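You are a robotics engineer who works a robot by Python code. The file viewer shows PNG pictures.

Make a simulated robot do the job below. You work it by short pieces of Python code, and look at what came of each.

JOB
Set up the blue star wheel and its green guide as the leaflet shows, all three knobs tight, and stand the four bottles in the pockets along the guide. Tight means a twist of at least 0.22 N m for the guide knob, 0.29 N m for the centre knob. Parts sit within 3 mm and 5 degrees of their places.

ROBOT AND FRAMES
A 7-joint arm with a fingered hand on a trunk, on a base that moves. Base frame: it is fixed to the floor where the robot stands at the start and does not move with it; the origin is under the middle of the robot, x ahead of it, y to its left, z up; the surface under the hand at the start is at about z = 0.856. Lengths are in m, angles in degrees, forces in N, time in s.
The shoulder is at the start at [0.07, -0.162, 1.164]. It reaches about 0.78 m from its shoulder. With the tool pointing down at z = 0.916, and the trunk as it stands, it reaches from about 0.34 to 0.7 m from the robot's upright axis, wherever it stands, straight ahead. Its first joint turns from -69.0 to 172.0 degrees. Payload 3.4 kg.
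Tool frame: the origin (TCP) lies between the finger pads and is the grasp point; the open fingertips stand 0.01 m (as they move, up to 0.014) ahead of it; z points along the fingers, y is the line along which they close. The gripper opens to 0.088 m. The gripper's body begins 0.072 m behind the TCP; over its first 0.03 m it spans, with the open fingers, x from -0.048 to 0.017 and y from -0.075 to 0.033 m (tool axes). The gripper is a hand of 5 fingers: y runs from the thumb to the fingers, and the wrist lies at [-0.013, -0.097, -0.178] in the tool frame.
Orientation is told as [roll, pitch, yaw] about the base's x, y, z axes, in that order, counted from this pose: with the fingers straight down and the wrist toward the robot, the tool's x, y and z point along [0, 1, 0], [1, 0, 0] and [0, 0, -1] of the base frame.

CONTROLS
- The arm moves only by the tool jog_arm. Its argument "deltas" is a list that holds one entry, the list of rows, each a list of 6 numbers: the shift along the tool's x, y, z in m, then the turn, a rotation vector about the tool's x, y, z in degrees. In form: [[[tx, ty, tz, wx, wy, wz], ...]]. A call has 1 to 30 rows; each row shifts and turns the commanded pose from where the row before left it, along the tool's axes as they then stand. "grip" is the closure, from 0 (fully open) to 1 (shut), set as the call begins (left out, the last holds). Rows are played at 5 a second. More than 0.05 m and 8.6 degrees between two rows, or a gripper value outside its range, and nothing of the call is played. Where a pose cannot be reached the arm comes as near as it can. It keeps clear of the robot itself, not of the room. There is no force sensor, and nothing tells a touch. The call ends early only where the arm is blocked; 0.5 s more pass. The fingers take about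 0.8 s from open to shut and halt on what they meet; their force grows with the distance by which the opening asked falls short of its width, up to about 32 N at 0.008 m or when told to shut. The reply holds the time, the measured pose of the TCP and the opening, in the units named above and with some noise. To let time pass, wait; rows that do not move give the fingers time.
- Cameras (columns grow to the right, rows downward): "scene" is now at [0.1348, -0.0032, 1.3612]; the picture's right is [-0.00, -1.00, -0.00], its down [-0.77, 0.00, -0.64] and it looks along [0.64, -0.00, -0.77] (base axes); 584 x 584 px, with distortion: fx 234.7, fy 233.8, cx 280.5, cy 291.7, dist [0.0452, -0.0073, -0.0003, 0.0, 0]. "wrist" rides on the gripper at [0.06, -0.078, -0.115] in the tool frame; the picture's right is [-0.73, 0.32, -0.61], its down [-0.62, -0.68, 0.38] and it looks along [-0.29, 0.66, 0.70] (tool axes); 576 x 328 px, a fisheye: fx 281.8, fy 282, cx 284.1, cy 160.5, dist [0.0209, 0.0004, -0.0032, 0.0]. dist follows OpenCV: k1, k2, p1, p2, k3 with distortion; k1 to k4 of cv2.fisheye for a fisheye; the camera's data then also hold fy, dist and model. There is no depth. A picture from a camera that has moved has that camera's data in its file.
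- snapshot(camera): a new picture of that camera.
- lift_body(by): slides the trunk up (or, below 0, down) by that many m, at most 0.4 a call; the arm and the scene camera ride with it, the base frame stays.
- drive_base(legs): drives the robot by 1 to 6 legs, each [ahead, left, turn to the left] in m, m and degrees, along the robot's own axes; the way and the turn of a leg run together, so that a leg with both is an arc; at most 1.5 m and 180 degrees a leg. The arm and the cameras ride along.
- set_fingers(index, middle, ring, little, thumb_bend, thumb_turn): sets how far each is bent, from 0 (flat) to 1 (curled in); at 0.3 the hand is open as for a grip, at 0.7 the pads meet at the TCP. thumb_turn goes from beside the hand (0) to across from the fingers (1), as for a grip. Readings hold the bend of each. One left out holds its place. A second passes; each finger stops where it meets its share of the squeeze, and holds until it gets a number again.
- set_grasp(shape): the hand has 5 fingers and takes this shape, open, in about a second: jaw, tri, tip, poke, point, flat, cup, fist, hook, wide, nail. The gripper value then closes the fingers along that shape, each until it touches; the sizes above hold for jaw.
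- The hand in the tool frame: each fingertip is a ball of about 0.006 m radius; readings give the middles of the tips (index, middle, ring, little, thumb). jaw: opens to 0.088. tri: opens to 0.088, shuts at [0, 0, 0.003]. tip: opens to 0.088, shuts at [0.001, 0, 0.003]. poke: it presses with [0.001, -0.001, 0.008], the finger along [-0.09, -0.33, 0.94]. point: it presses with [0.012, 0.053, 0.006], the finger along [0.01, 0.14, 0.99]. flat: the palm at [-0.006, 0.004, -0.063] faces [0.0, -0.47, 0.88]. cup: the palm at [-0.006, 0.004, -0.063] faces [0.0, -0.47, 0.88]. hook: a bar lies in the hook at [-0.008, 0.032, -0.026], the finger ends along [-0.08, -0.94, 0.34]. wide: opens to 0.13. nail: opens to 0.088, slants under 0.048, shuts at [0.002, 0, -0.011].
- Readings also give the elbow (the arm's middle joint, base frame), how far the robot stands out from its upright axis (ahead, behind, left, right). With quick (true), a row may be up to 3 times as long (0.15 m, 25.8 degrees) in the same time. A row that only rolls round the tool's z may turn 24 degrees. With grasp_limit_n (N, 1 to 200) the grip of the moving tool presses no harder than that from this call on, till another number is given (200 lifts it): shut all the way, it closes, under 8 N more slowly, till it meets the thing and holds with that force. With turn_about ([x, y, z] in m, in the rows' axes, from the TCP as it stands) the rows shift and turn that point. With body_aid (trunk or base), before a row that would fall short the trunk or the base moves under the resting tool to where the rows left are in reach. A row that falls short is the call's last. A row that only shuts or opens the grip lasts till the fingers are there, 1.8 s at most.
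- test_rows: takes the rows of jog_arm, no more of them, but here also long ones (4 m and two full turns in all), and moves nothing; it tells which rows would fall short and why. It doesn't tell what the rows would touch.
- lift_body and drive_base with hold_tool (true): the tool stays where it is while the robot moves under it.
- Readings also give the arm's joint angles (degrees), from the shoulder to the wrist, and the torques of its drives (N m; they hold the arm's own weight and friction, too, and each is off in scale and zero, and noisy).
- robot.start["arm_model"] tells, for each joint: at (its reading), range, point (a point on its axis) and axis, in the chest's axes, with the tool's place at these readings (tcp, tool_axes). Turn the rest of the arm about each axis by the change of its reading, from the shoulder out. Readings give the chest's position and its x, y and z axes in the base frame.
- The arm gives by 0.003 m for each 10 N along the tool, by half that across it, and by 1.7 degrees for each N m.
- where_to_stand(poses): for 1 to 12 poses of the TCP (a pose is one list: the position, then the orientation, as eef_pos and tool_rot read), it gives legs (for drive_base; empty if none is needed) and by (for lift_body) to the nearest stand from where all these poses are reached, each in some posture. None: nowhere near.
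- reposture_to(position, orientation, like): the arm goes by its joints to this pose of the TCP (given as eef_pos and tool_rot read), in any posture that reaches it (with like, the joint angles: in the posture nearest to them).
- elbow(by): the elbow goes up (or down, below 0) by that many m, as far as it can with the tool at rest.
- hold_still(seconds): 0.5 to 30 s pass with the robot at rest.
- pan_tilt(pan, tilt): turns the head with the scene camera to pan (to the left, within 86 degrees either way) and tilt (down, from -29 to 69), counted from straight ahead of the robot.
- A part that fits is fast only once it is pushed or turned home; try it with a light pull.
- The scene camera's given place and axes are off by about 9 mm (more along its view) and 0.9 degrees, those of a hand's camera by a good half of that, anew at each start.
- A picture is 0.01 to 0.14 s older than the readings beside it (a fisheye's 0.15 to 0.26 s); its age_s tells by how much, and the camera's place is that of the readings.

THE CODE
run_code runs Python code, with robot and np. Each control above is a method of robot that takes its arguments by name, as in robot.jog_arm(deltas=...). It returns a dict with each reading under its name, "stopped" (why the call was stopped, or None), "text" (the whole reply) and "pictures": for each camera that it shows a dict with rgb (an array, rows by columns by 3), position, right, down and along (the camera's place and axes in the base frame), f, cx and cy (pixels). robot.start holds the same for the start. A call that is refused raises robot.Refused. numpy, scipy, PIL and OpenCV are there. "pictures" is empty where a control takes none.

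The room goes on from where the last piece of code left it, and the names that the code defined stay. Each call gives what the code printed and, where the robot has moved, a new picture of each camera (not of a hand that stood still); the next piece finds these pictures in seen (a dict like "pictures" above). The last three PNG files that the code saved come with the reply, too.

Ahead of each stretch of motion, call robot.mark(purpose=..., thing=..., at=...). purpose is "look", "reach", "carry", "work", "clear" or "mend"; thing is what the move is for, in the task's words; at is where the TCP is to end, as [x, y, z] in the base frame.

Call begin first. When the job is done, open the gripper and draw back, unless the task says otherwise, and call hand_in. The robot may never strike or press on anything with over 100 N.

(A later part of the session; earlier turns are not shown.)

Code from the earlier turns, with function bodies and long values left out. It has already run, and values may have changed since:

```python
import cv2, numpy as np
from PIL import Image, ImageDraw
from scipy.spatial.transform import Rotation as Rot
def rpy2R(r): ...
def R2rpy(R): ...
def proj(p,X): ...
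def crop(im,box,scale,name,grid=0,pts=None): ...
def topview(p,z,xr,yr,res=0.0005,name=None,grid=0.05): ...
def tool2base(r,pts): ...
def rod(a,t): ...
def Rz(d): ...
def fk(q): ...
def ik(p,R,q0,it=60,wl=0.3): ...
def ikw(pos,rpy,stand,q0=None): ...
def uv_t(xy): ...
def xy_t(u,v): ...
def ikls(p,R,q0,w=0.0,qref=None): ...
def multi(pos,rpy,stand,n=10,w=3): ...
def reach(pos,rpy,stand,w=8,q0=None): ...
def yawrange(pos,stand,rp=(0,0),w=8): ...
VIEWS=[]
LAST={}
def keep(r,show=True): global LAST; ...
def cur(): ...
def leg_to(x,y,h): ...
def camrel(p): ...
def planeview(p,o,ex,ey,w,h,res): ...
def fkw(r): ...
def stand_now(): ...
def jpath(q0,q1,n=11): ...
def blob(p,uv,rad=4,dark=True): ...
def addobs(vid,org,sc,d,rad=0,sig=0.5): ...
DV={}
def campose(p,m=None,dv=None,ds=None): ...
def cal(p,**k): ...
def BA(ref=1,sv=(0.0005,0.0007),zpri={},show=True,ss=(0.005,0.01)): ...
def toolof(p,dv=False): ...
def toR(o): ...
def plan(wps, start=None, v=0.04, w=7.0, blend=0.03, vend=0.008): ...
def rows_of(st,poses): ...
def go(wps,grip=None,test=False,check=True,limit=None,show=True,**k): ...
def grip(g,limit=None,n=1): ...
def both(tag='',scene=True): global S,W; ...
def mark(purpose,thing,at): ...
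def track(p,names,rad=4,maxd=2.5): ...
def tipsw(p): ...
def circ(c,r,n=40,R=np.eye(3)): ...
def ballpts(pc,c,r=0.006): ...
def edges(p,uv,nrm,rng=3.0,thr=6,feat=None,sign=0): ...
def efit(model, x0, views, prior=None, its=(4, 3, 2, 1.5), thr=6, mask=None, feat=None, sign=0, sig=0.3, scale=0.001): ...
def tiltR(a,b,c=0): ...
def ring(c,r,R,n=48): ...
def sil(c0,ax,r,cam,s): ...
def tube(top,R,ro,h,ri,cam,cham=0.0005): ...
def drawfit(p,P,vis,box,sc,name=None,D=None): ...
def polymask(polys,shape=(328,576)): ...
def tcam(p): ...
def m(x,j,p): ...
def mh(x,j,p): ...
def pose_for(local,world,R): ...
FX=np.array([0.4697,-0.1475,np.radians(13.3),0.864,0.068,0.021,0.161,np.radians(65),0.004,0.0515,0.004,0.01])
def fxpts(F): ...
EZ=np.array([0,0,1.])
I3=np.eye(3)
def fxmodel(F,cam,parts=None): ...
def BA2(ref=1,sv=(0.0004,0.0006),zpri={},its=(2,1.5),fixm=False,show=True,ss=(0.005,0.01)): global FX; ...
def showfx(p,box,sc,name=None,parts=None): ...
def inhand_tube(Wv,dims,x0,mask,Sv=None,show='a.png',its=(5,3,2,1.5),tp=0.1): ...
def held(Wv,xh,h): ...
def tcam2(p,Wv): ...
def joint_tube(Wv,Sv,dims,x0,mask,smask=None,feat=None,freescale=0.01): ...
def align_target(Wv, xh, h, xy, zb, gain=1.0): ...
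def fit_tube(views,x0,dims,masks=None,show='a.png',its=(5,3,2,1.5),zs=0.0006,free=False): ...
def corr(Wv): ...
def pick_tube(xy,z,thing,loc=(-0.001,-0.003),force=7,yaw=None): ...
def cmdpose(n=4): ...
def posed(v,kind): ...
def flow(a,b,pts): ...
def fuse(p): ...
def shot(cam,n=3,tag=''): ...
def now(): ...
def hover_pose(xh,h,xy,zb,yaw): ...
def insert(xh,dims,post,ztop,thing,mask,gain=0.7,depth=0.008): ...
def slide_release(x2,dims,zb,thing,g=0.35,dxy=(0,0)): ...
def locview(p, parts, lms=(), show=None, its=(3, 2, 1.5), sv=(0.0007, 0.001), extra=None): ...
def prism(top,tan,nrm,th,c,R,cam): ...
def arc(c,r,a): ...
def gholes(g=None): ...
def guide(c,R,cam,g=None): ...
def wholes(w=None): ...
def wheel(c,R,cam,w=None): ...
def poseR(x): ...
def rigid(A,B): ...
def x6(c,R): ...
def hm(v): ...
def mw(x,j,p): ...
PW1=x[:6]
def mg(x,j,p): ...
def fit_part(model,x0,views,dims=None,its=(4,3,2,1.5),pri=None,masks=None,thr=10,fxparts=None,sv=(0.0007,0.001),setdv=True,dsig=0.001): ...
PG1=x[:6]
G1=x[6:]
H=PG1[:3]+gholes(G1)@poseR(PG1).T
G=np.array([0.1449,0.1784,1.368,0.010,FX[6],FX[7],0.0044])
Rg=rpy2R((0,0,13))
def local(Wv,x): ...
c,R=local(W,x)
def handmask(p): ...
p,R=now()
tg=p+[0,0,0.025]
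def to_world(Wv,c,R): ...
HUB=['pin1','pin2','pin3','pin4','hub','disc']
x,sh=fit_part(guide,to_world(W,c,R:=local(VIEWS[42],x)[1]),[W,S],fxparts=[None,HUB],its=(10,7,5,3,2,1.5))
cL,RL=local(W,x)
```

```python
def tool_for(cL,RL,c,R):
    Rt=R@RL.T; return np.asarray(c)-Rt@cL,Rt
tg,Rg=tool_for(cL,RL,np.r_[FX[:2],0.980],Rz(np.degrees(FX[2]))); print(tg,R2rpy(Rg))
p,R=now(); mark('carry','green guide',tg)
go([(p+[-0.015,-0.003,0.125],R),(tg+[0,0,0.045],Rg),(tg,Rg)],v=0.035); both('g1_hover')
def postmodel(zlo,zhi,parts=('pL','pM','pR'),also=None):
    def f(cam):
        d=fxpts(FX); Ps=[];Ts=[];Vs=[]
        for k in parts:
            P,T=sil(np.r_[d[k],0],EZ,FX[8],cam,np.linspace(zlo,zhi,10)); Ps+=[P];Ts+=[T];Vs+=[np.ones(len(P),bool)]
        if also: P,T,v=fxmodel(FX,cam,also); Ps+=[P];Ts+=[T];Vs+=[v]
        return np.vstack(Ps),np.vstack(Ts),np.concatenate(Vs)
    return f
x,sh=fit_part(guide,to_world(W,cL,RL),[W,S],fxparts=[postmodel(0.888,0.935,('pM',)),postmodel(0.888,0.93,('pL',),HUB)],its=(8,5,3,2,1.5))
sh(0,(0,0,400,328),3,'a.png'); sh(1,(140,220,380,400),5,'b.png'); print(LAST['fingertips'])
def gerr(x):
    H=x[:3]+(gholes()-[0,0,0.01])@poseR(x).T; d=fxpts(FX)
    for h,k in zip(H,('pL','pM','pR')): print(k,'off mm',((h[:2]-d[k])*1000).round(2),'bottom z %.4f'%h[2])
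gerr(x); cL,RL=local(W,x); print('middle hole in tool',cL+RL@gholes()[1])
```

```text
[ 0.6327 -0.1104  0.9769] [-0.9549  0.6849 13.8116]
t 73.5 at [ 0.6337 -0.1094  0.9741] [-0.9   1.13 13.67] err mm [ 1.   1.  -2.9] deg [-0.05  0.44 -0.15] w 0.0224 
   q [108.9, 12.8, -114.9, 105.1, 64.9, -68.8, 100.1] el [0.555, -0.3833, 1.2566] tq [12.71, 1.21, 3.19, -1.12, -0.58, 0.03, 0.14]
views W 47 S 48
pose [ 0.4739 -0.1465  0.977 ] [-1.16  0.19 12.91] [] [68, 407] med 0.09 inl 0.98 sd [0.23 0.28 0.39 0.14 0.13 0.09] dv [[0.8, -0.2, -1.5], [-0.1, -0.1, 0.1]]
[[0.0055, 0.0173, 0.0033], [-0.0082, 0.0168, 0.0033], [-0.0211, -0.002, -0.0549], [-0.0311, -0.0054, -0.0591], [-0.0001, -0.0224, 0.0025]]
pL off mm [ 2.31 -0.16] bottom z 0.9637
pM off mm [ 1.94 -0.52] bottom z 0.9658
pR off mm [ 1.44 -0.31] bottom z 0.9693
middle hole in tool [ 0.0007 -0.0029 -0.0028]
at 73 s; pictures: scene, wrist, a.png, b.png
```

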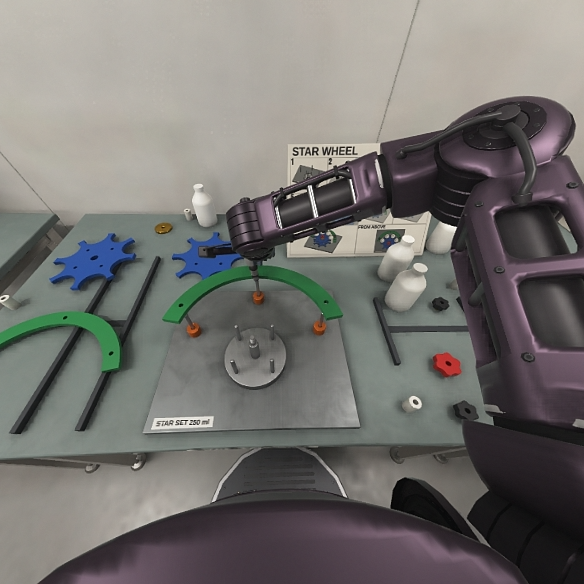

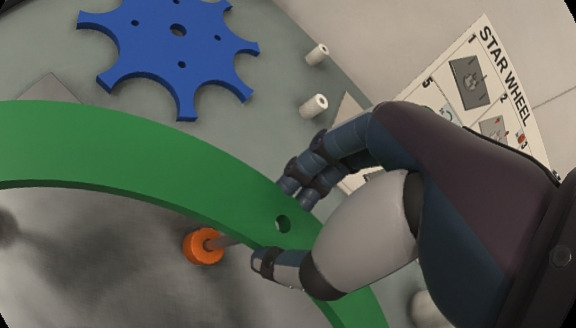

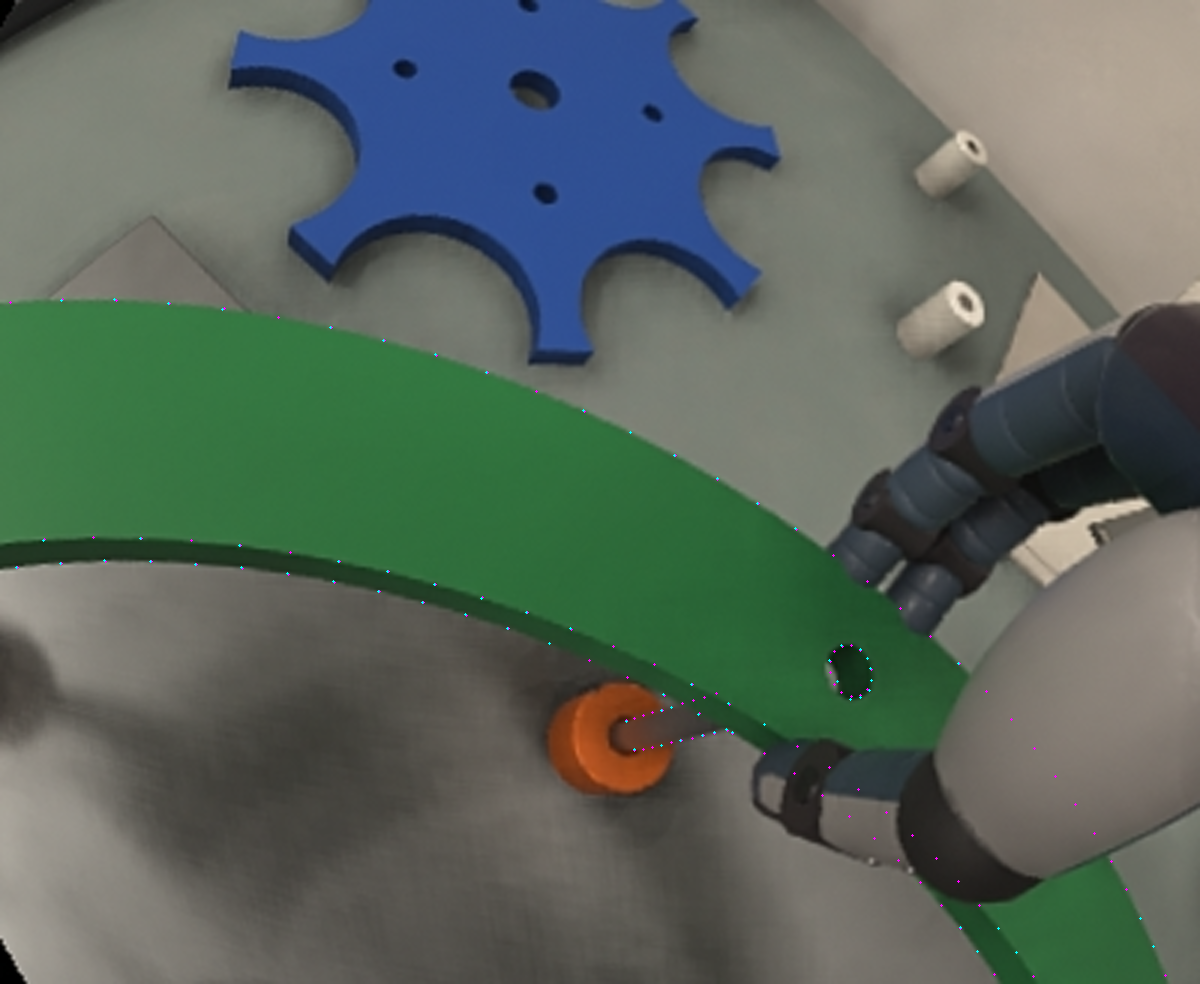

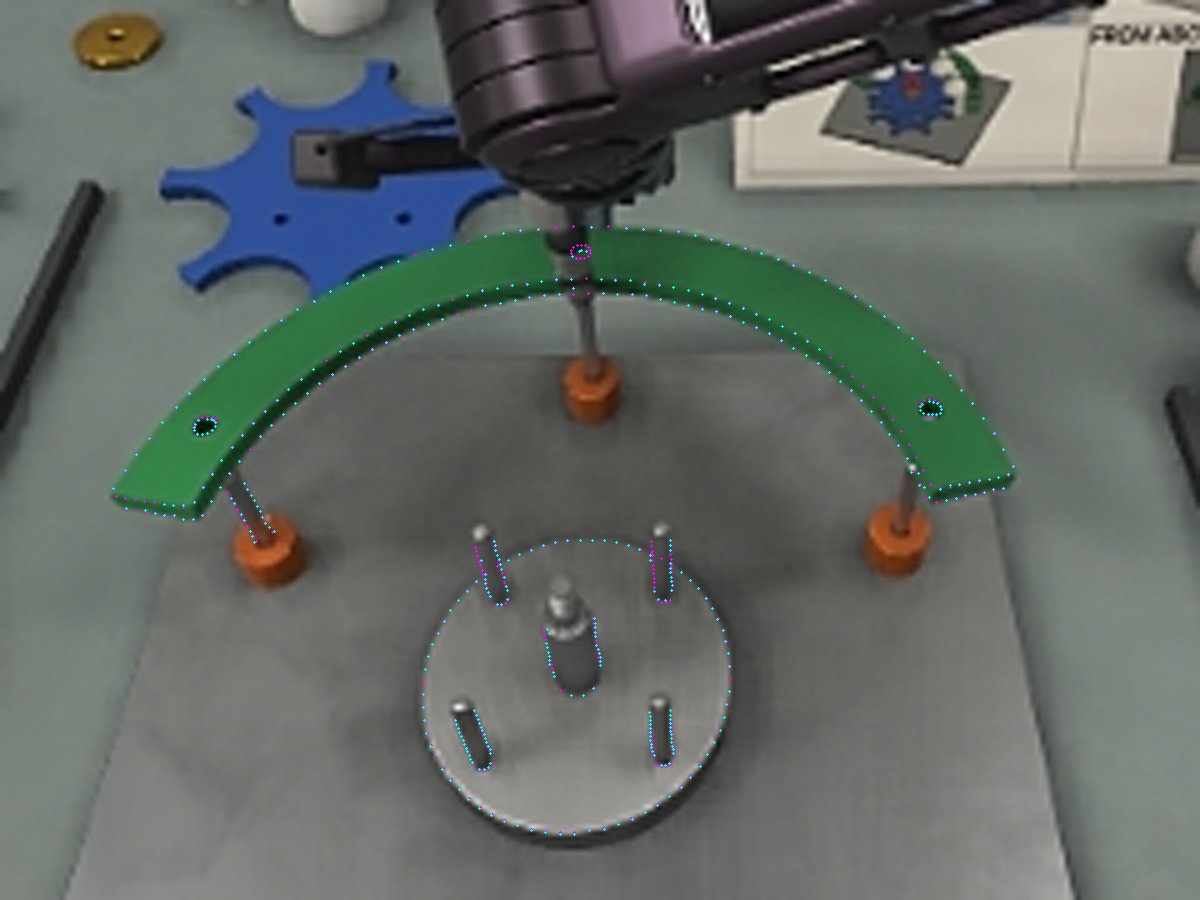

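```python
def cat(*fs):
    def f(cam):
        L=[g(cam) for g in fs]; return np.vstack([l[0] for l in L]),np.vstack([l[1] for l in L]),np.concatenate([l[2] for l in L])
    return f
w1model=lambda cam:wheel(PW1[:3],poseR(PW1),cam)
def spmodel(k,z,dims): return lambda cam:tube(np.r_[fxpts(FX)[k],z],I3,dims[0],dims[1],dims[2],cam)
x,sh=fit_part(guide,x,[W,S],fxparts=[cat(postmodel(0.888,0.925,('pM',)),w1model),postmodel(0.888,0.925,('pL','pR'),HUB)],its=(3,2,1.5)); gerr(x)
def move_part(x,xt,Wv):
    # tool pose (frame of now()) that takes the held part from pose x to pose xt
    t,Rt=toolof(Wv,True); t0,Rt0=toolof(Wv,False); Q=poseR(xt)@poseR(x).T
    return xt[:3]+Q@(t-x[:3])+(t0-t),Q@Rt0
xt=np.r_[FX[:2],0.9735,x[3]*0.4,x[4]*0.4,FX[2]]
tg,Rg=move_part(x,xt,W); mark('carry','green guide',tg); cL,RL=local(W,x)
go([(tg,Rg)],v=0.004,vend=0.004); both('g1_hover2')
FXW=cat(postmodel(0.888,0.92,('pM',)),w1model); FXS=postmodel(0.888,0.92,('pL','pR'),HUB)
x,sh=fit_part(guide,to_world(W,cL,RL),[W,S],fxparts=[FXW,FXS],its=(3,2,1.5)); gerr(x)
```

```text
pose [ 0.4738 -0.1467  0.9771] [-1.02  0.14 12.95] [] [257, 417] med 0.09 inl 0.98 sd [0.21 0.27 0.4  0.15 0.13 0.09] dv [[0.9, -1.5, -1.0], [-0.1, -0.2, 0.3]]
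pL off mm [ 2.12 -0.3 ] bottom z 0.9642
pM off mm [ 1.83 -0.58] bottom z 0.9661
pR off mm [ 1.44 -0.42] bottom z 0.9692
t 74.5 at [ 0.6324 -0.1086  0.9717] [-0.56  0.78 13.89] err mm [0.6 0.4 0.6] deg [-0.19 -0.18  0.08] w 0.0224 
   q [108.7, 12.9, -115.0, 105.7, 63.9, -68.6, 101.0] el [0.5501, -0.3819, 1.2519] tq [11.93, 0.26, 3.24, -1.58, -0.54, -0.08, 0.06]
views W 49 S 50
pose [ 0.4721 -0.147   0.9744] [ 0.05 -0.07 13.4 ] [] [269, 409] med 0.09 inl 0.99 sd [0.2  0.25 0.38 0.12 0.14 0.08] dv [[-0.4, -1.7, 0.4], [-0.1, -0.1, 0.1]]
pL off mm [-0.75 -0.15] bottom z 0.9645
pM off mm [-0.09  0.53] bottom z 0.9646
pR off mm [0.8  0.21] bottom z 0.9644
at 74 s; pictures: scene, wrist
```

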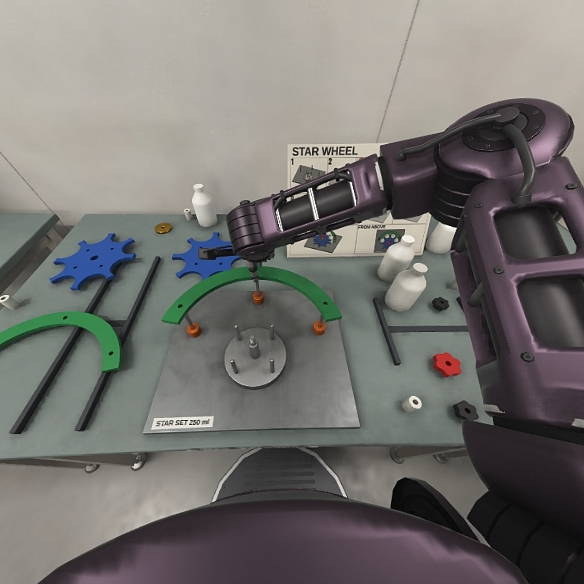

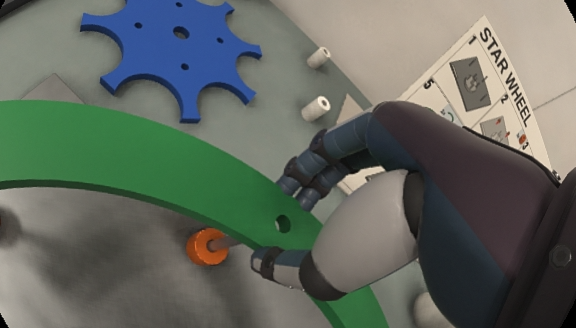

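```python
cL,RL=local(W,x); xt=np.r_[FX[:2],0.9595,x[3],x[4],FX[2]+0.001]
tg,Rg=move_part(x,xt,W); mark('carry','green guide',tg)
go([(tg+[0,0,0.010],Rg),(tg,Rg)],v=0.004,vend=0.003,blend=0.002); both('g1_ins')
x,sh=fit_part(guide,to_world(W,cL,RL),[W,S],fxparts=[FXW,FXS],its=(5,3,2,1.5)); gerr(x)
crop(S['rgb'],(150,255,360,345),6,'a.png')
```

```text
t 75.9 at [ 0.6337 -0.1101  0.9583] [-0.53  0.99 13.87] err mm [ 1.2 -1.1  1.5] deg [-0.03  0.21  0.24] w 0.0225 
   q [107.7, 12.4, -116.8, 105.3, 62.6, -67.2, 102.1] el [0.556, -0.3785, 1.2473] tq [11.17, 0.15, 2.61, -1.56, -0.53, -0.12, 0.03]
views W 51 S 52
pose [ 0.4755 -0.1555  0.9713] [-0.88  3.68 15.99] [] [247, 400] med 0.10 inl 0.97 sd [0.2  0.23 0.35 0.11 0.13 0.08] dv [[-0.6, -0.5, -0.5], [-0.0, -0.1, 0.1]]
pL off mm [-5.37 -7.58] bottom z 0.9573
pM off mm [ 0.42 -1.19] bottom z 0.9507
pR off mm [ 8.97 -3.85] bottom z 0.9564
at 76 s; pictures: scene, wrist, a.png
```

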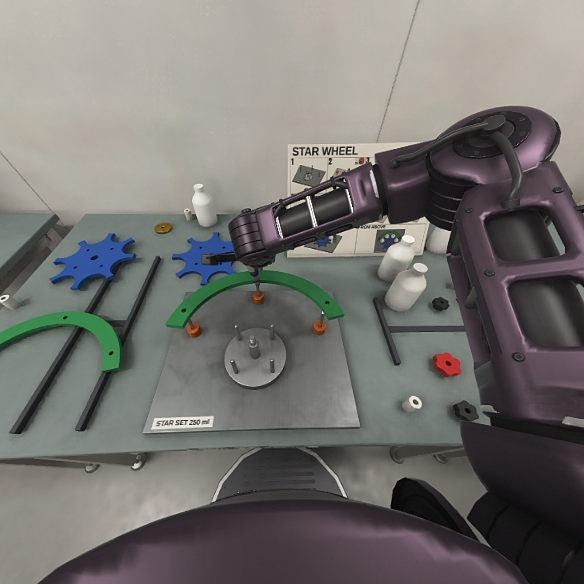

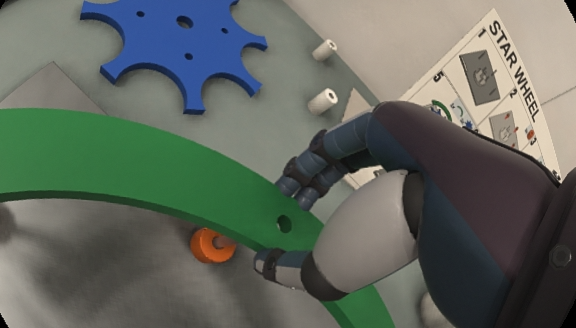

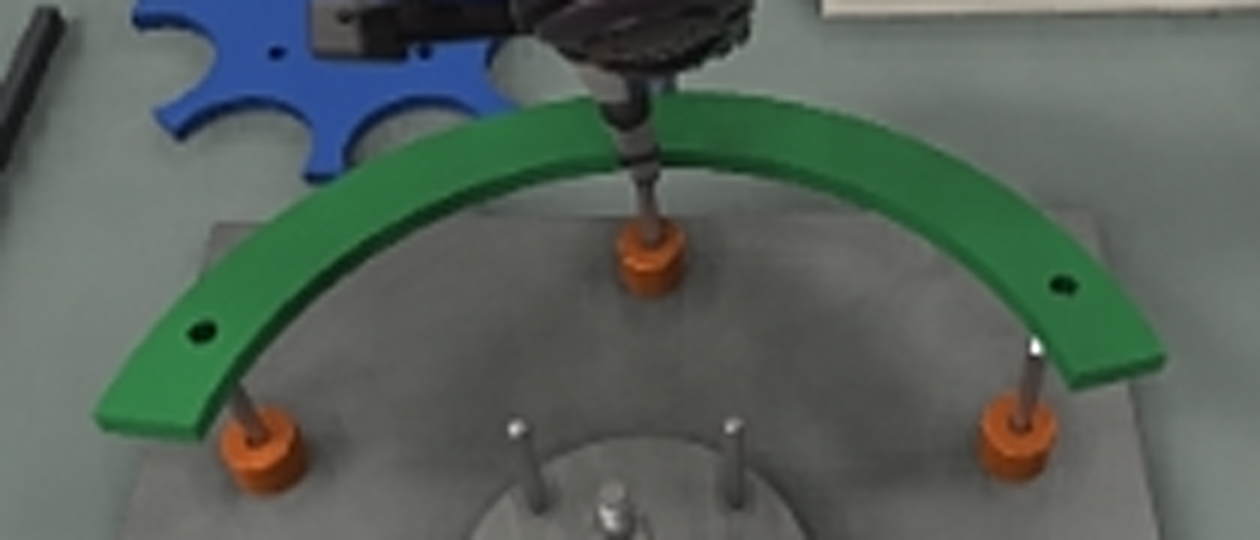

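```python
print(LAST['fingertips'],LAST['bend']); cL,RL=local(W,x); print('middle hole in tool',cL+RL@gholes()[1])
p,R=now(); tg=p+[0,0,0.012]; mark('mend','green guide',tg)
go([(tg,R)],v=0.005,vend=0.004); both('g1_up')
x,sh=fit_part(guide,to_world(W,cL,RL),[W,S],fxparts=[FXW,FXS],its=(8,5,3,2,1.5)); gerr(x)
print(LAST['fingertips'],LAST['bend']); cL,RL=local(W,x); print('middle hole in tool',cL+RL@gholes()[1])
sh(1,(150,255,360,345),6,'a.png'); sh(0,(200,140,380,310),6,'b.png')
```

```text
[[0.0067, 0.0168, 0.0028], [-0.0082, 0.0168, 0.0033], [-0.0211, -0.002, -0.0549], [-0.0311, -0.0054, -0.0591], [-0.0003, -0.0223, 0.0021]] [0.6, 0.6, 1.0, 1.0, 0.59, 1.0]
middle hole in tool [ 0.0002 -0.0025 -0.0029]
t 77.8 at [ 0.6316 -0.1094  0.9687] [-0.54  0.74 13.91] err mm [-2.1  0.7 -1.6] deg [ 0.06 -0.25  0.03] w 0.0223 
   q [108.8, 12.7, -115.8, 106.0, 63.6, -68.1, 101.7] el [0.5515, -0.3845, 1.2522] tq [12.73, 0.37, 3.22, -1.27, -0.67, -0.08, 0.14]
views W 53 S 54
pose [ 0.4719 -0.1487  0.971 ] [-0.19  0.06 13.84] [] [248, 401] med 0.09 inl 0.98 sd [0.18 0.23 0.39 0.11 0.13 0.08] dv [[0.4, -0.7, -0.6], [-0.1, -0.1, 0.2]]
pL off mm [-2.24 -1.72] bottom z 0.9605
pM off mm [-0.66 -0.08] bottom z 0.9607
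pR off mm [ 1.5  -0.82] bottom z 0.9613
[[0.0056, 0.0169, 0.0027], [-0.0078, 0.0158, 0.0032], [-0.0211, -0.002, -0.0549], [-0.0311, -0.0054, -0.0591], [0.0, -0.0222, 0.0023]] [0.6, 0.61, 1.0, 1.0, 0.55, 1.0]
middle hole in tool [ 0.0008 -0.003  -0.0026]
at 78 s; pictures: scene, wrist, a.png, b.png
```

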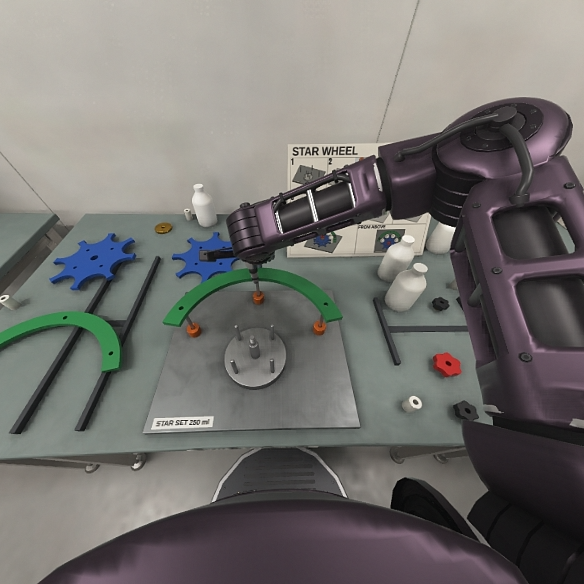

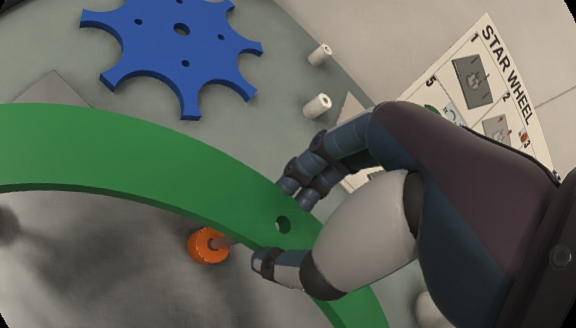

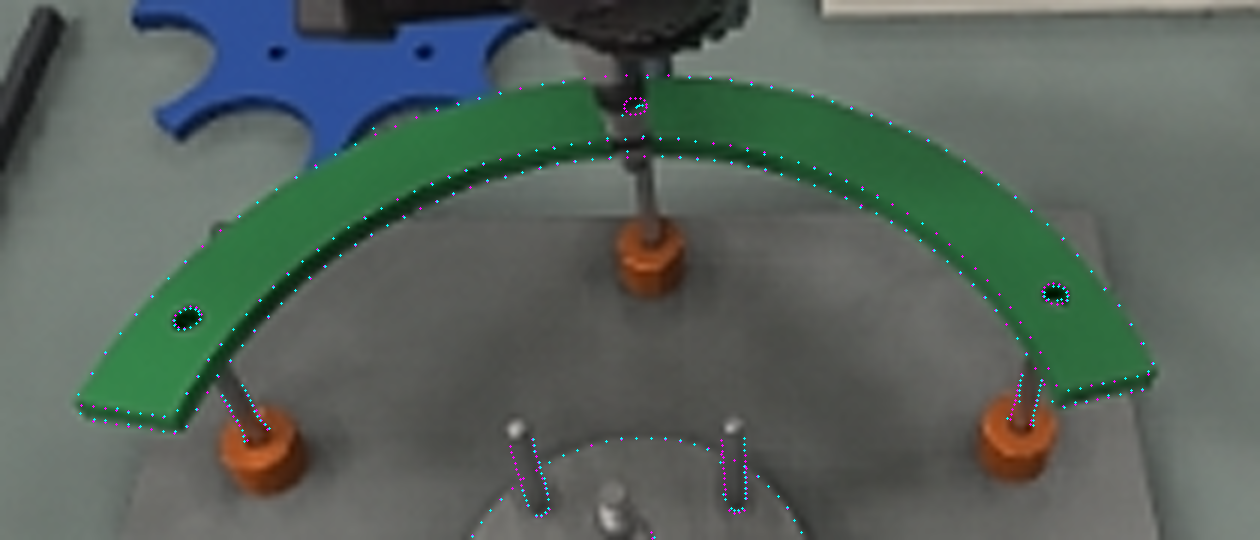

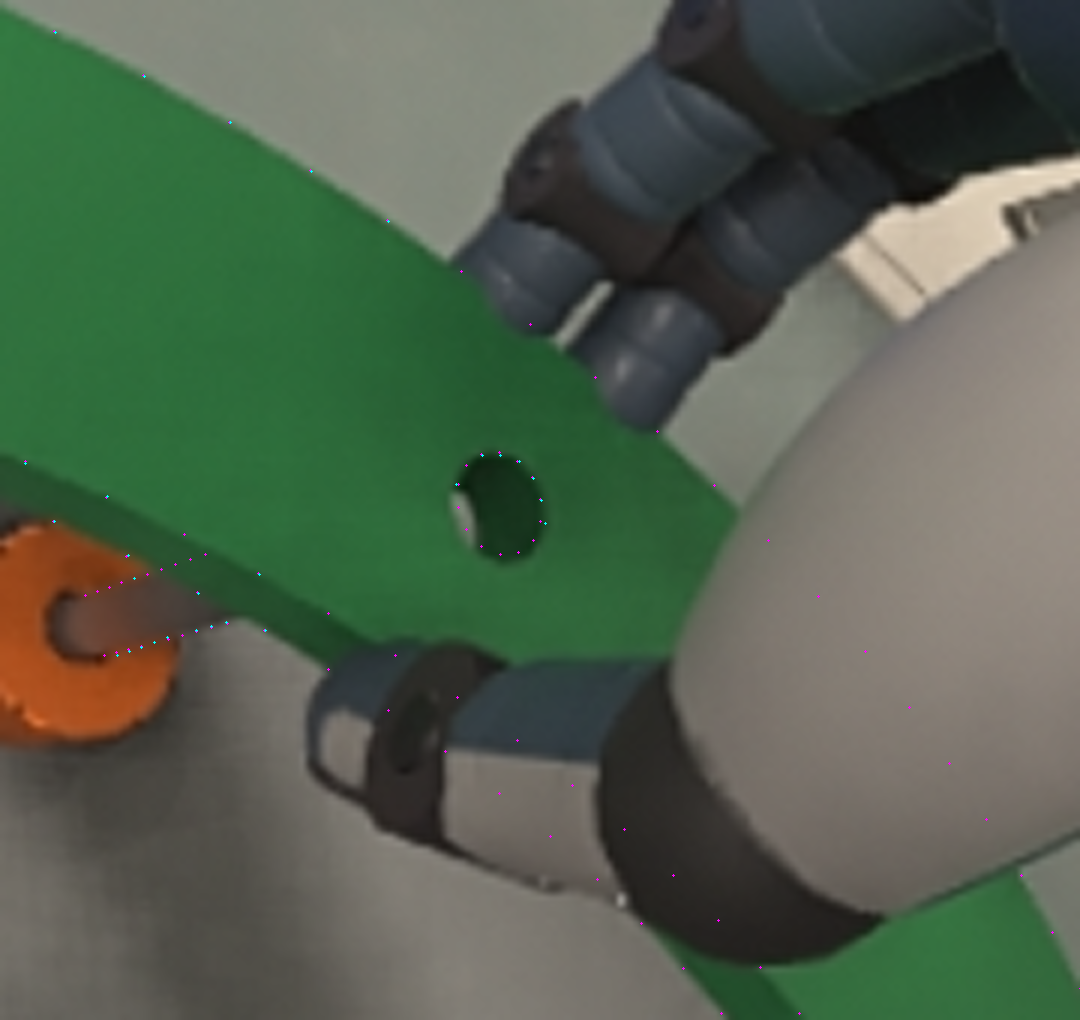

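```python
def gstep(xt,its=(4,3,2,1.5),thing='green guide',purpose='carry',v=0.003):
    global x,sh,cL,RL
    cL,RL=local(W,x); tg,Rg=move_part(x,xt,W); mark(purpose,thing,tg)
    go([(tg,Rg)],v=v,vend=0.003); both('g_step')
    x,sh=fit_part(guide,to_world(W,cL,RL),[W,S],fxparts=[FXW,FXS],its=its); gerr(x)
gstep(np.r_[FX[:2]+[-0.0005,0],0.9692,x[3],x[4],FX[2]])
```

```text
t 78.7 at [ 0.632  -0.1096  0.9676] [-0.43  0.58 13.13] err mm [ 0.2 -0.2  0.7] deg [ 0.13 -0.12 -0.02] w 0.0222 
   q [108.6, 12.6, -115.9, 105.9, 63.4, -68.5, 102.6] el [0.5543, -0.3819, 1.2508] tq [11.9, 0.12, 3.09, -1.72, -0.63, 0.0, 0.12]
views W 55 S 56
pose [ 0.4711 -0.147   0.9694] [-0.06 -0.04 12.96] [] [265, 401] med 0.09 inl 1.00 sd [0.18 0.23 0.37 0.11 0.14 0.08] dv [[-0.1, -1.0, -0.4], [-0.1, -0.1, 0.1]]
pL off mm [-0.49 -0.5 ] bottom z 0.9593
pM off mm [-0.77 -0.79] bottom z 0.9595
pR off mm [-1.16 -0.66] bottom z 0.9596
at 79 s; pictures: scene, wrist
```

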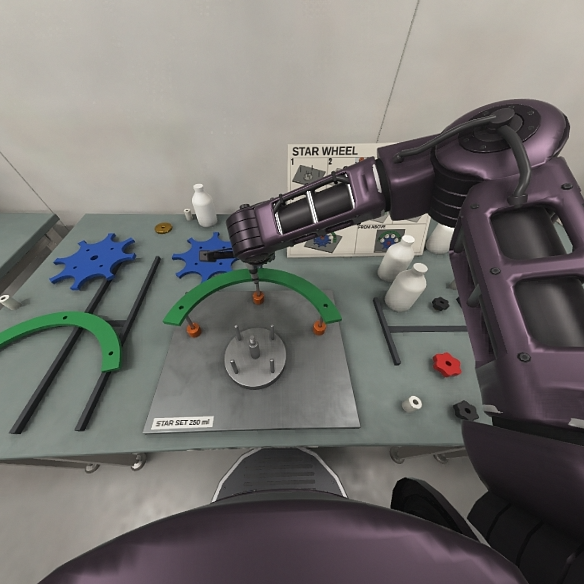

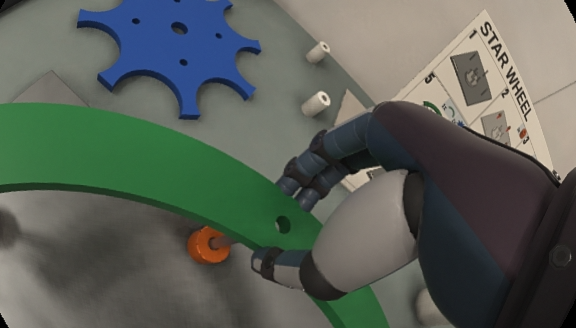

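```python
gstep(np.r_[FX[:2]+[-0.0003,0],0.9669,x[3],x[4],x[5]+0.001])
crop(S['rgb'],(150,255,360,345),6,'a.png')
```

```text
t 79.6 at [ 0.6318 -0.1094  0.9635] [-0.42  0.63 13.19] err mm [-0.7 -0.3 -1.5] deg [ 0.    0.04 -0.  ] w 0.0222 
   q [108.2, 12.4, -116.0, 105.8, 63.0, -68.4, 102.8] el [0.5541, -0.3821, 1.2497] tq [12.02, 0.3, 3.1, -1.53, -0.7, 0.0, 0.14]
views W 57 S 58
pose [ 0.471  -0.1467  0.9666] [-0.04 -0.33 12.85] [] [262, 401] med 0.10 inl 0.98 sd [0.19 0.24 0.46 0.12 0.15 0.08] dv [[0.1, -1.2, 1.3], [-0.2, -0.1, 0.6]]
pL off mm [-0.27 -0.25] bottom z 0.9567
pM off mm [-0.78 -0.76] bottom z 0.9575
pR off mm [-1.46 -0.52] bottom z 0.9572
at 80 s; pictures: scene, wrist, a.png
```

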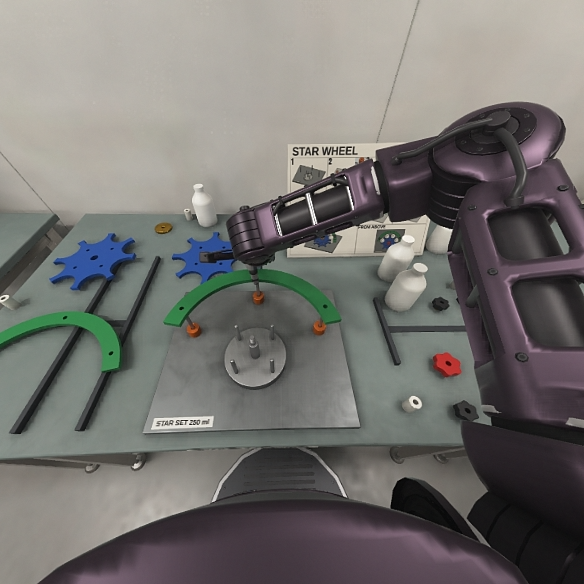

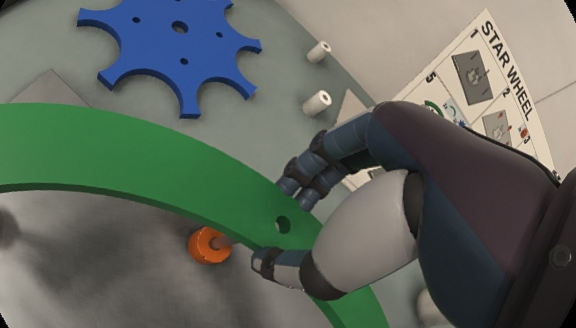

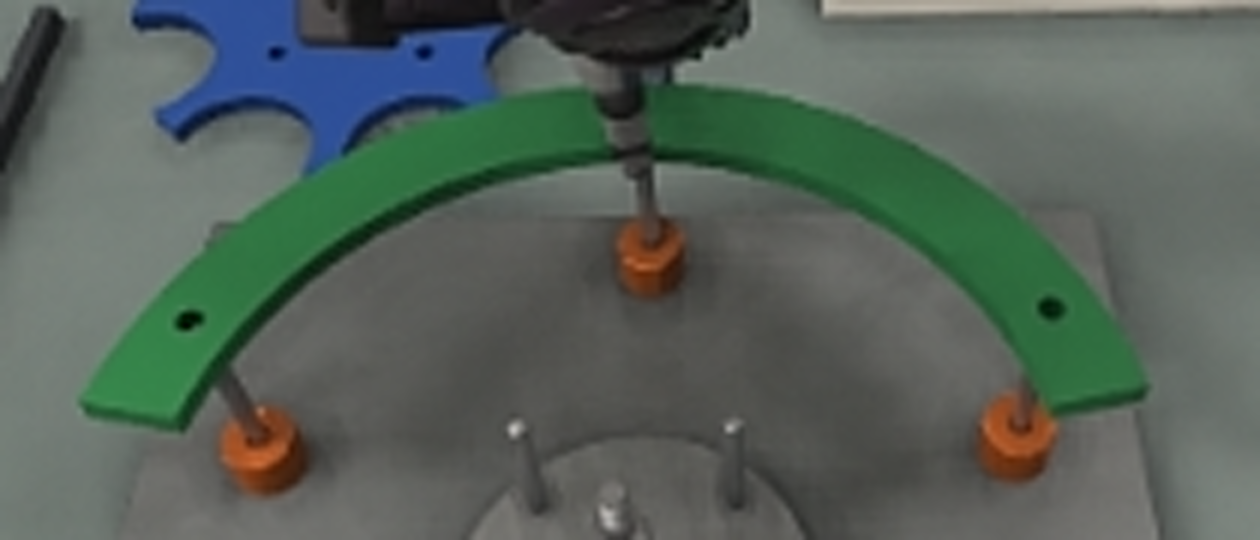

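```python
gstep(np.r_[FX[:2],0.9658,x[3],x[4],FX[2]])
```

```text
t 80.5 at [ 0.6328 -0.1093  0.9636] [-0.43  0.6  13.14] err mm [ 0.2 -0.7  0.8] deg [-0.   -0.03 -0.29] w 0.0221 
   q [108.1, 12.4, -116.0, 105.6, 62.9, -68.4, 102.8] el [0.5541, -0.3821, 1.2497] tq [11.95, 0.25, 3.03, -1.66, -0.56, 0.03, 0.06]
views W 59 S 60
pose [ 0.4725 -0.1515  0.9671] [-0.1   0.31 14.52] [] [245, 392] med 0.09 inl 0.97 sd [0.19 0.22 0.4  0.1  0.15 0.08] dv [[-0.6, -0.7, 0.0], [-0.1, -0.1, 0.1]]
pL off mm [-3.51 -4.11] bottom z 0.9567
pM off mm [-0.51 -0.98] bottom z 0.9562
pR off mm [ 3.59 -2.36] bottom z 0.9568
at 81 s; pictures: scene, wrist
```

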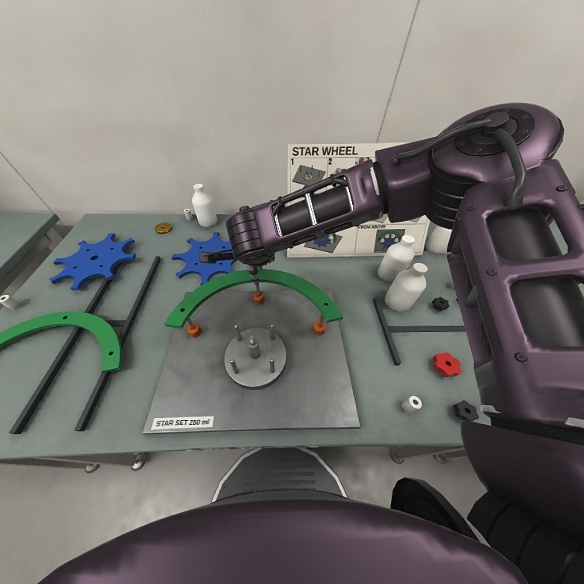

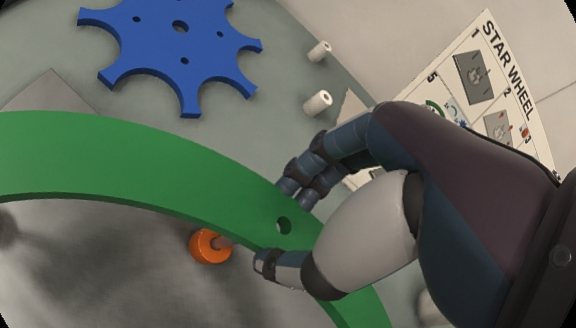

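```python
import io,contextlib
def quiet(f,*a,**k):
    with contextlib.redirect_stdout(io.StringIO()): return f(*a,**k)
for i in range(4):
    keep(robot.hold_still(seconds=0.5),False); quiet(both,'hold')
    x,sh=quiet(fit_part,guide,x,[W,S],fxparts=[FXW,FXS],its=(5,3,2,1.5)); print(LAST['time_s'],x[:3],np.degrees(x[3:]).round(2),LAST['fingertips'][0],LAST['fingertips'][1],LAST['fingertips'][4])
gerr(x); sh(1,(150,255,360,345),6,'a.png'); sh(0,(200,140,380,310),6,'b.png')
```

```text
81.0 [ 0.4727 -0.1515  0.9673] [-0.19  0.48 14.67] [0.0059, 0.0167, 0.0036] [-0.0078, 0.0158, 0.0032] [-0.0007, -0.0221, 0.0021]
81.5 [ 0.4729 -0.1518  0.9672] [-0.1   0.51 14.81] [0.0059, 0.0167, 0.0036] [-0.0078, 0.0158, 0.0032] [-0.0007, -0.0221, 0.0021]
82.0 [ 0.4721 -0.1497  0.9674] [-0.08  0.6  14.24] [0.0069, 0.0155, 0.0029] [-0.0078, 0.0158, 0.0032] [-0.0004, -0.0218, 0.0012]
82.5 [ 0.4714 -0.1475  0.9658] [ 0.28  0.11 13.44] [0.0069, 0.0155, 0.0029] [-0.0078, 0.0158, 0.0032] [-0.0004, -0.0218, 0.0012]
pL off mm [-1.61 -0.64] bottom z 0.9565
pM off mm [-0.87  0.12] bottom z 0.9557
pR off mm [ 0.14 -0.22] bottom z 0.9550
at 83 s; pictures: scene, wrist, a.png, b.png
```

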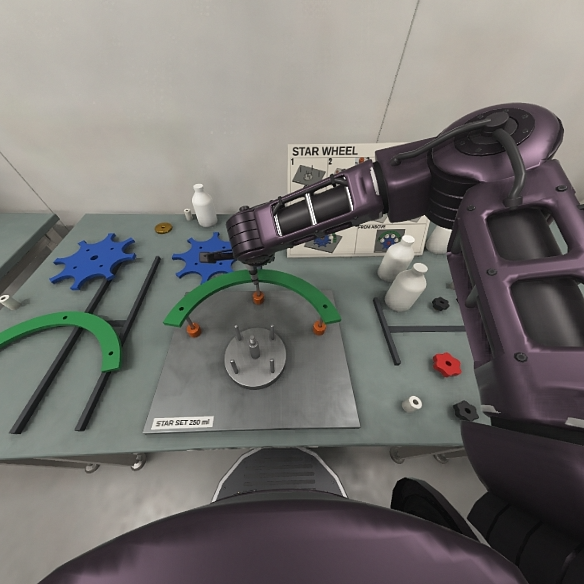

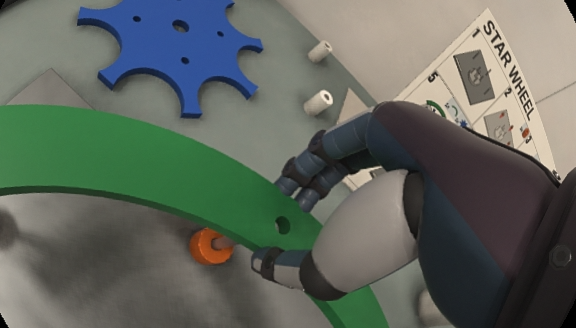

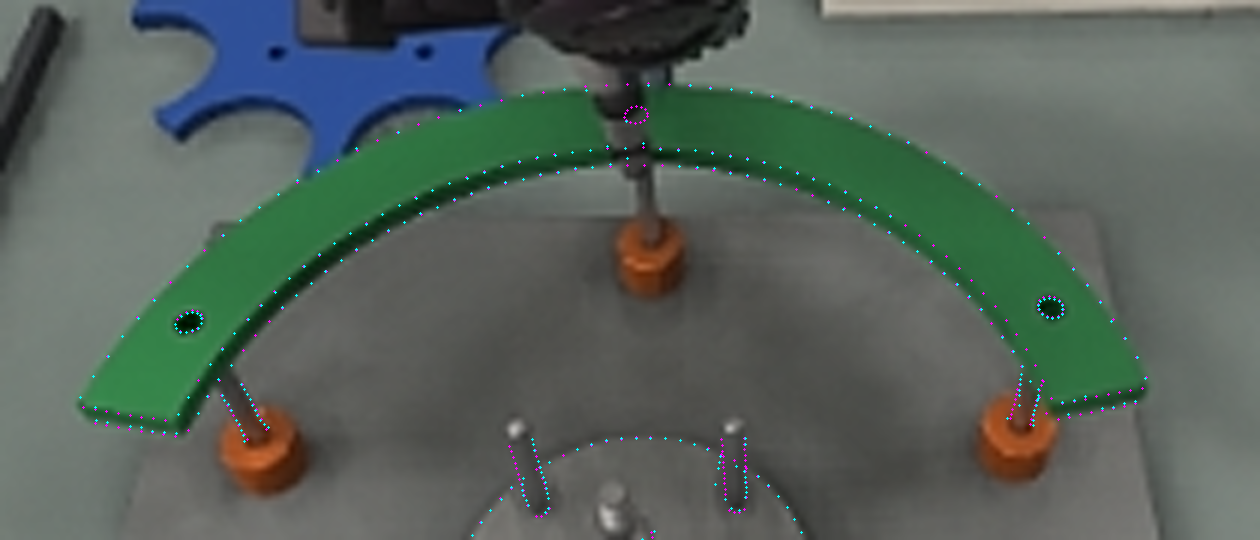

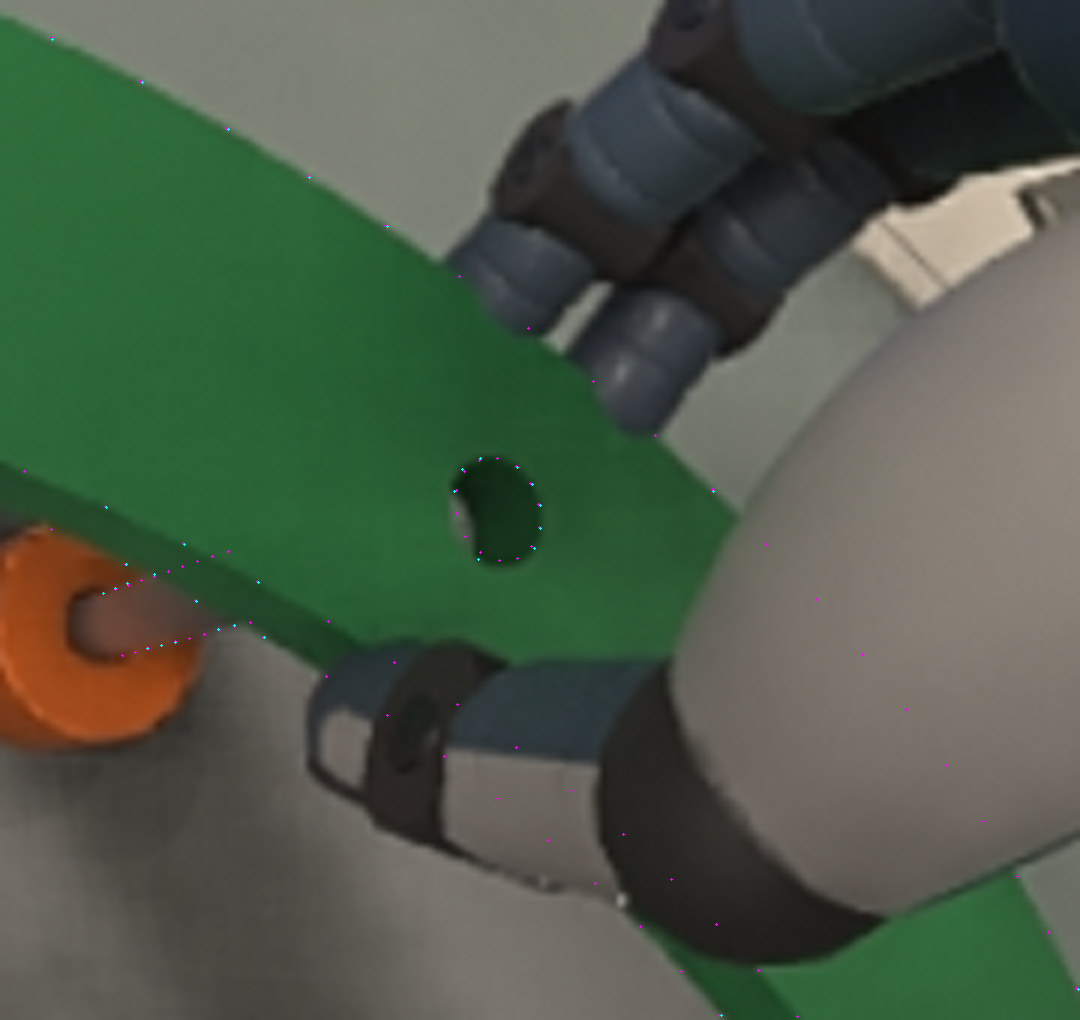

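```python
def nudge(d,thing='green guide',purpose='carry',its=(5,3,2,1.5),rot=None,v=0.002):
    global x,sh,cL,RL
    cL,RL=local(W,x); p,R=now(); tg=p+np.array(d); mark(purpose,thing,tg)
    go([(tg,R if rot is None else Rot.from_rotvec(rot,degrees=True).as_matrix()@R)],v=v,vend=v,show=False); quiet(both,'g_step')
    x,sh=fit_part(guide,to_world(W,cL,RL),[W,S],fxparts=[FXW,FXS],its=its); gerr(x)
nudge([0.0009,0.0002,-0.0025])
```

```text
pose [ 0.4719 -0.145   0.9626] [-1.94 -1.01 12.64] [] [232, 388] med 0.11 inl 0.96 sd [0.23 0.38 0.52 0.23 0.18 0.13] dv [[-0.2, -1.9, 0.7], [-0.1, -0.1, 0.3]]
pL off mm [1.37 0.95] bottom z 0.9479
pM off mm [0.36 0.09] bottom z 0.9542
pR off mm [-0.96  0.62] bottom z 0.9586
at 83 s; pictures: scene, wrist
```

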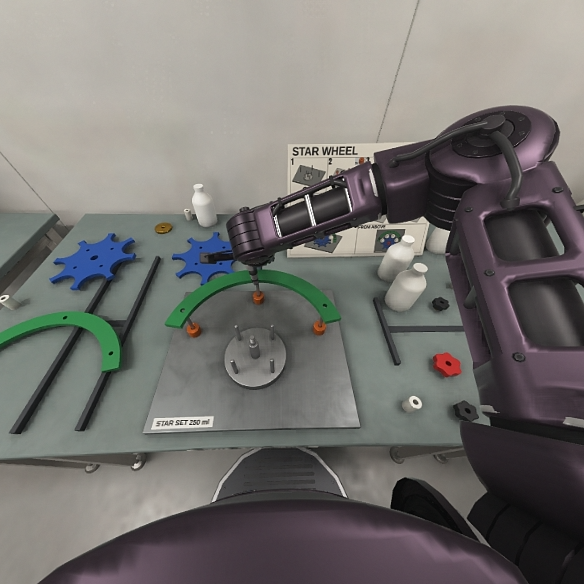

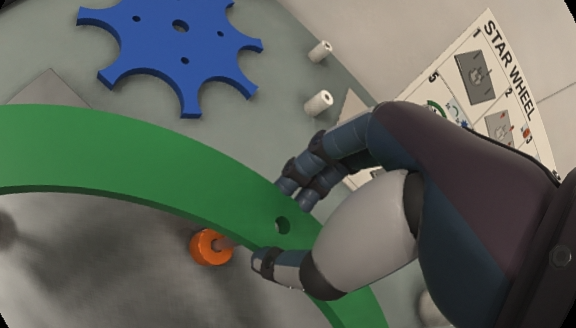

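```python
def ends(name='a.png',Sv=None):
    Sv=S if Sv is None else Sv; ps=cal(Sv); ims=[]
    for k in ('pL','pR'):
        top=np.r_[fxpts(FX)[k],0.9565]; c=proj(ps,top)[0].round()
        ims.append(crop(Sv['rgb'],(c[0]-22,c[1]-20,c[0]+22,c[1]+28),14,None,pts=proj(ps,circ(top,0.004,12))))
    Image.fromarray(np.hstack(ims)).save(name)
def refit(hold=0.5):
    global x,sh
    if hold: keep(robot.hold_still(seconds=hold),False); quiet(both,'hold')
    x,sh=fit_part(guide,x,[W,S],fxparts=[FXW,FXS],its=(5,3,2,1.5)); gerr(x)
refit(); ends()
```

```text
pose [ 0.472  -0.1458  0.9629] [-0.8  -0.27 13.02] [] [248, 404] med 0.11 inl 0.97 sd [0.23 0.28 0.41 0.15 0.15 0.08] dv [[-0.4, -0.1, 0.1], [-0.0, -0.0, -0.1]]
pL off mm [0.24 0.65] bottom z 0.9509
pM off mm [0.08 0.51] bottom z 0.9532
pR off mm [-0.13  0.6 ] bottom z 0.9552
at 84 s; pictures: scene, wrist, a.png
```

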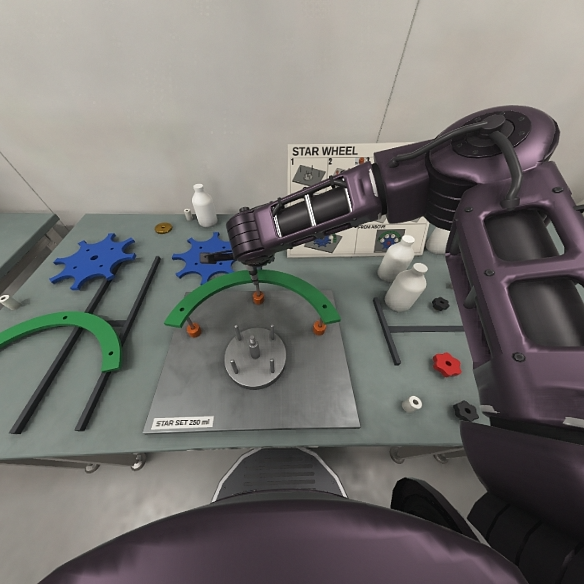

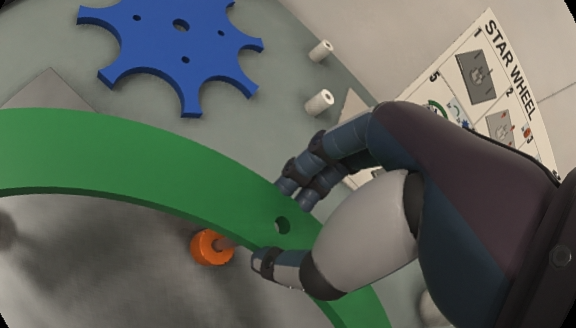

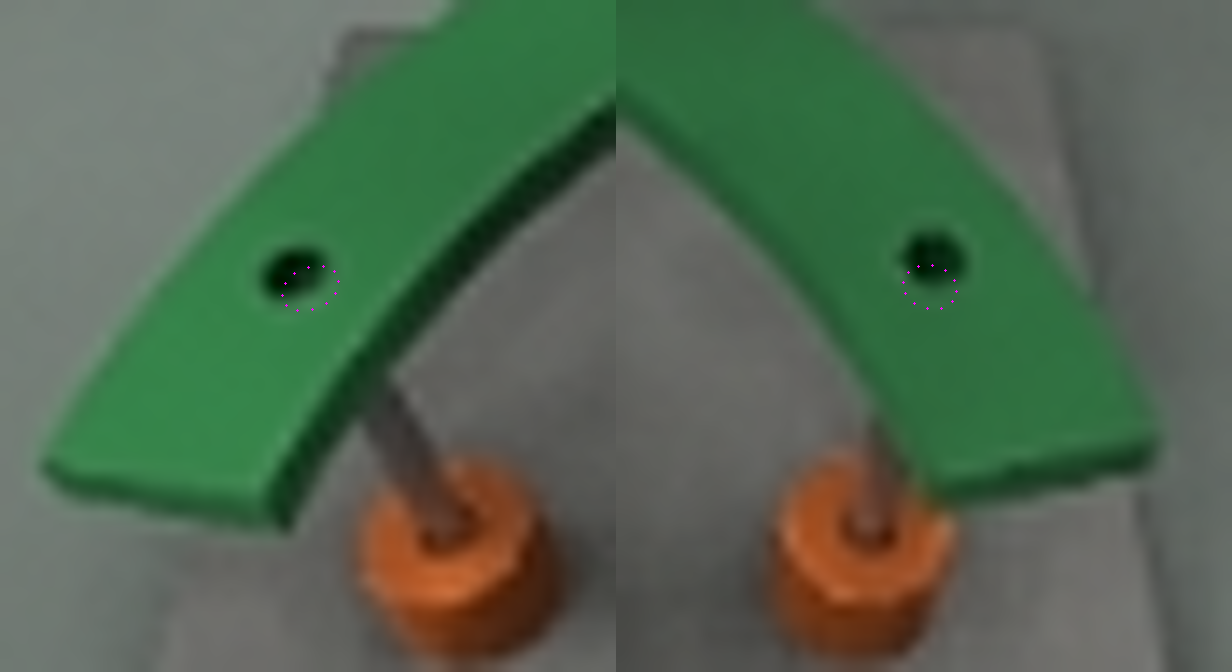

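```python
nudge([0,-0.0003,-0.006],v=0.003); ends()
```

```text
pose [ 0.4734 -0.148   0.9572] [-0.68 -0.59 13.57] [] [250, 403] med 0.11 inl 0.98 sd [0.19 0.3  0.49 0.16 0.15 0.1 ] dv [[-0.5, -1.4, 0.5], [-0.1, -0.2, 0.5]]
pL off mm [ 0.22 -1.19] bottom z 0.9456
pM off mm [ 1.22 -0.14] bottom z 0.9484
pR off mm [ 2.59 -0.6 ] bottom z 0.9497
at 85 s; pictures: scene, wrist, a.png
```

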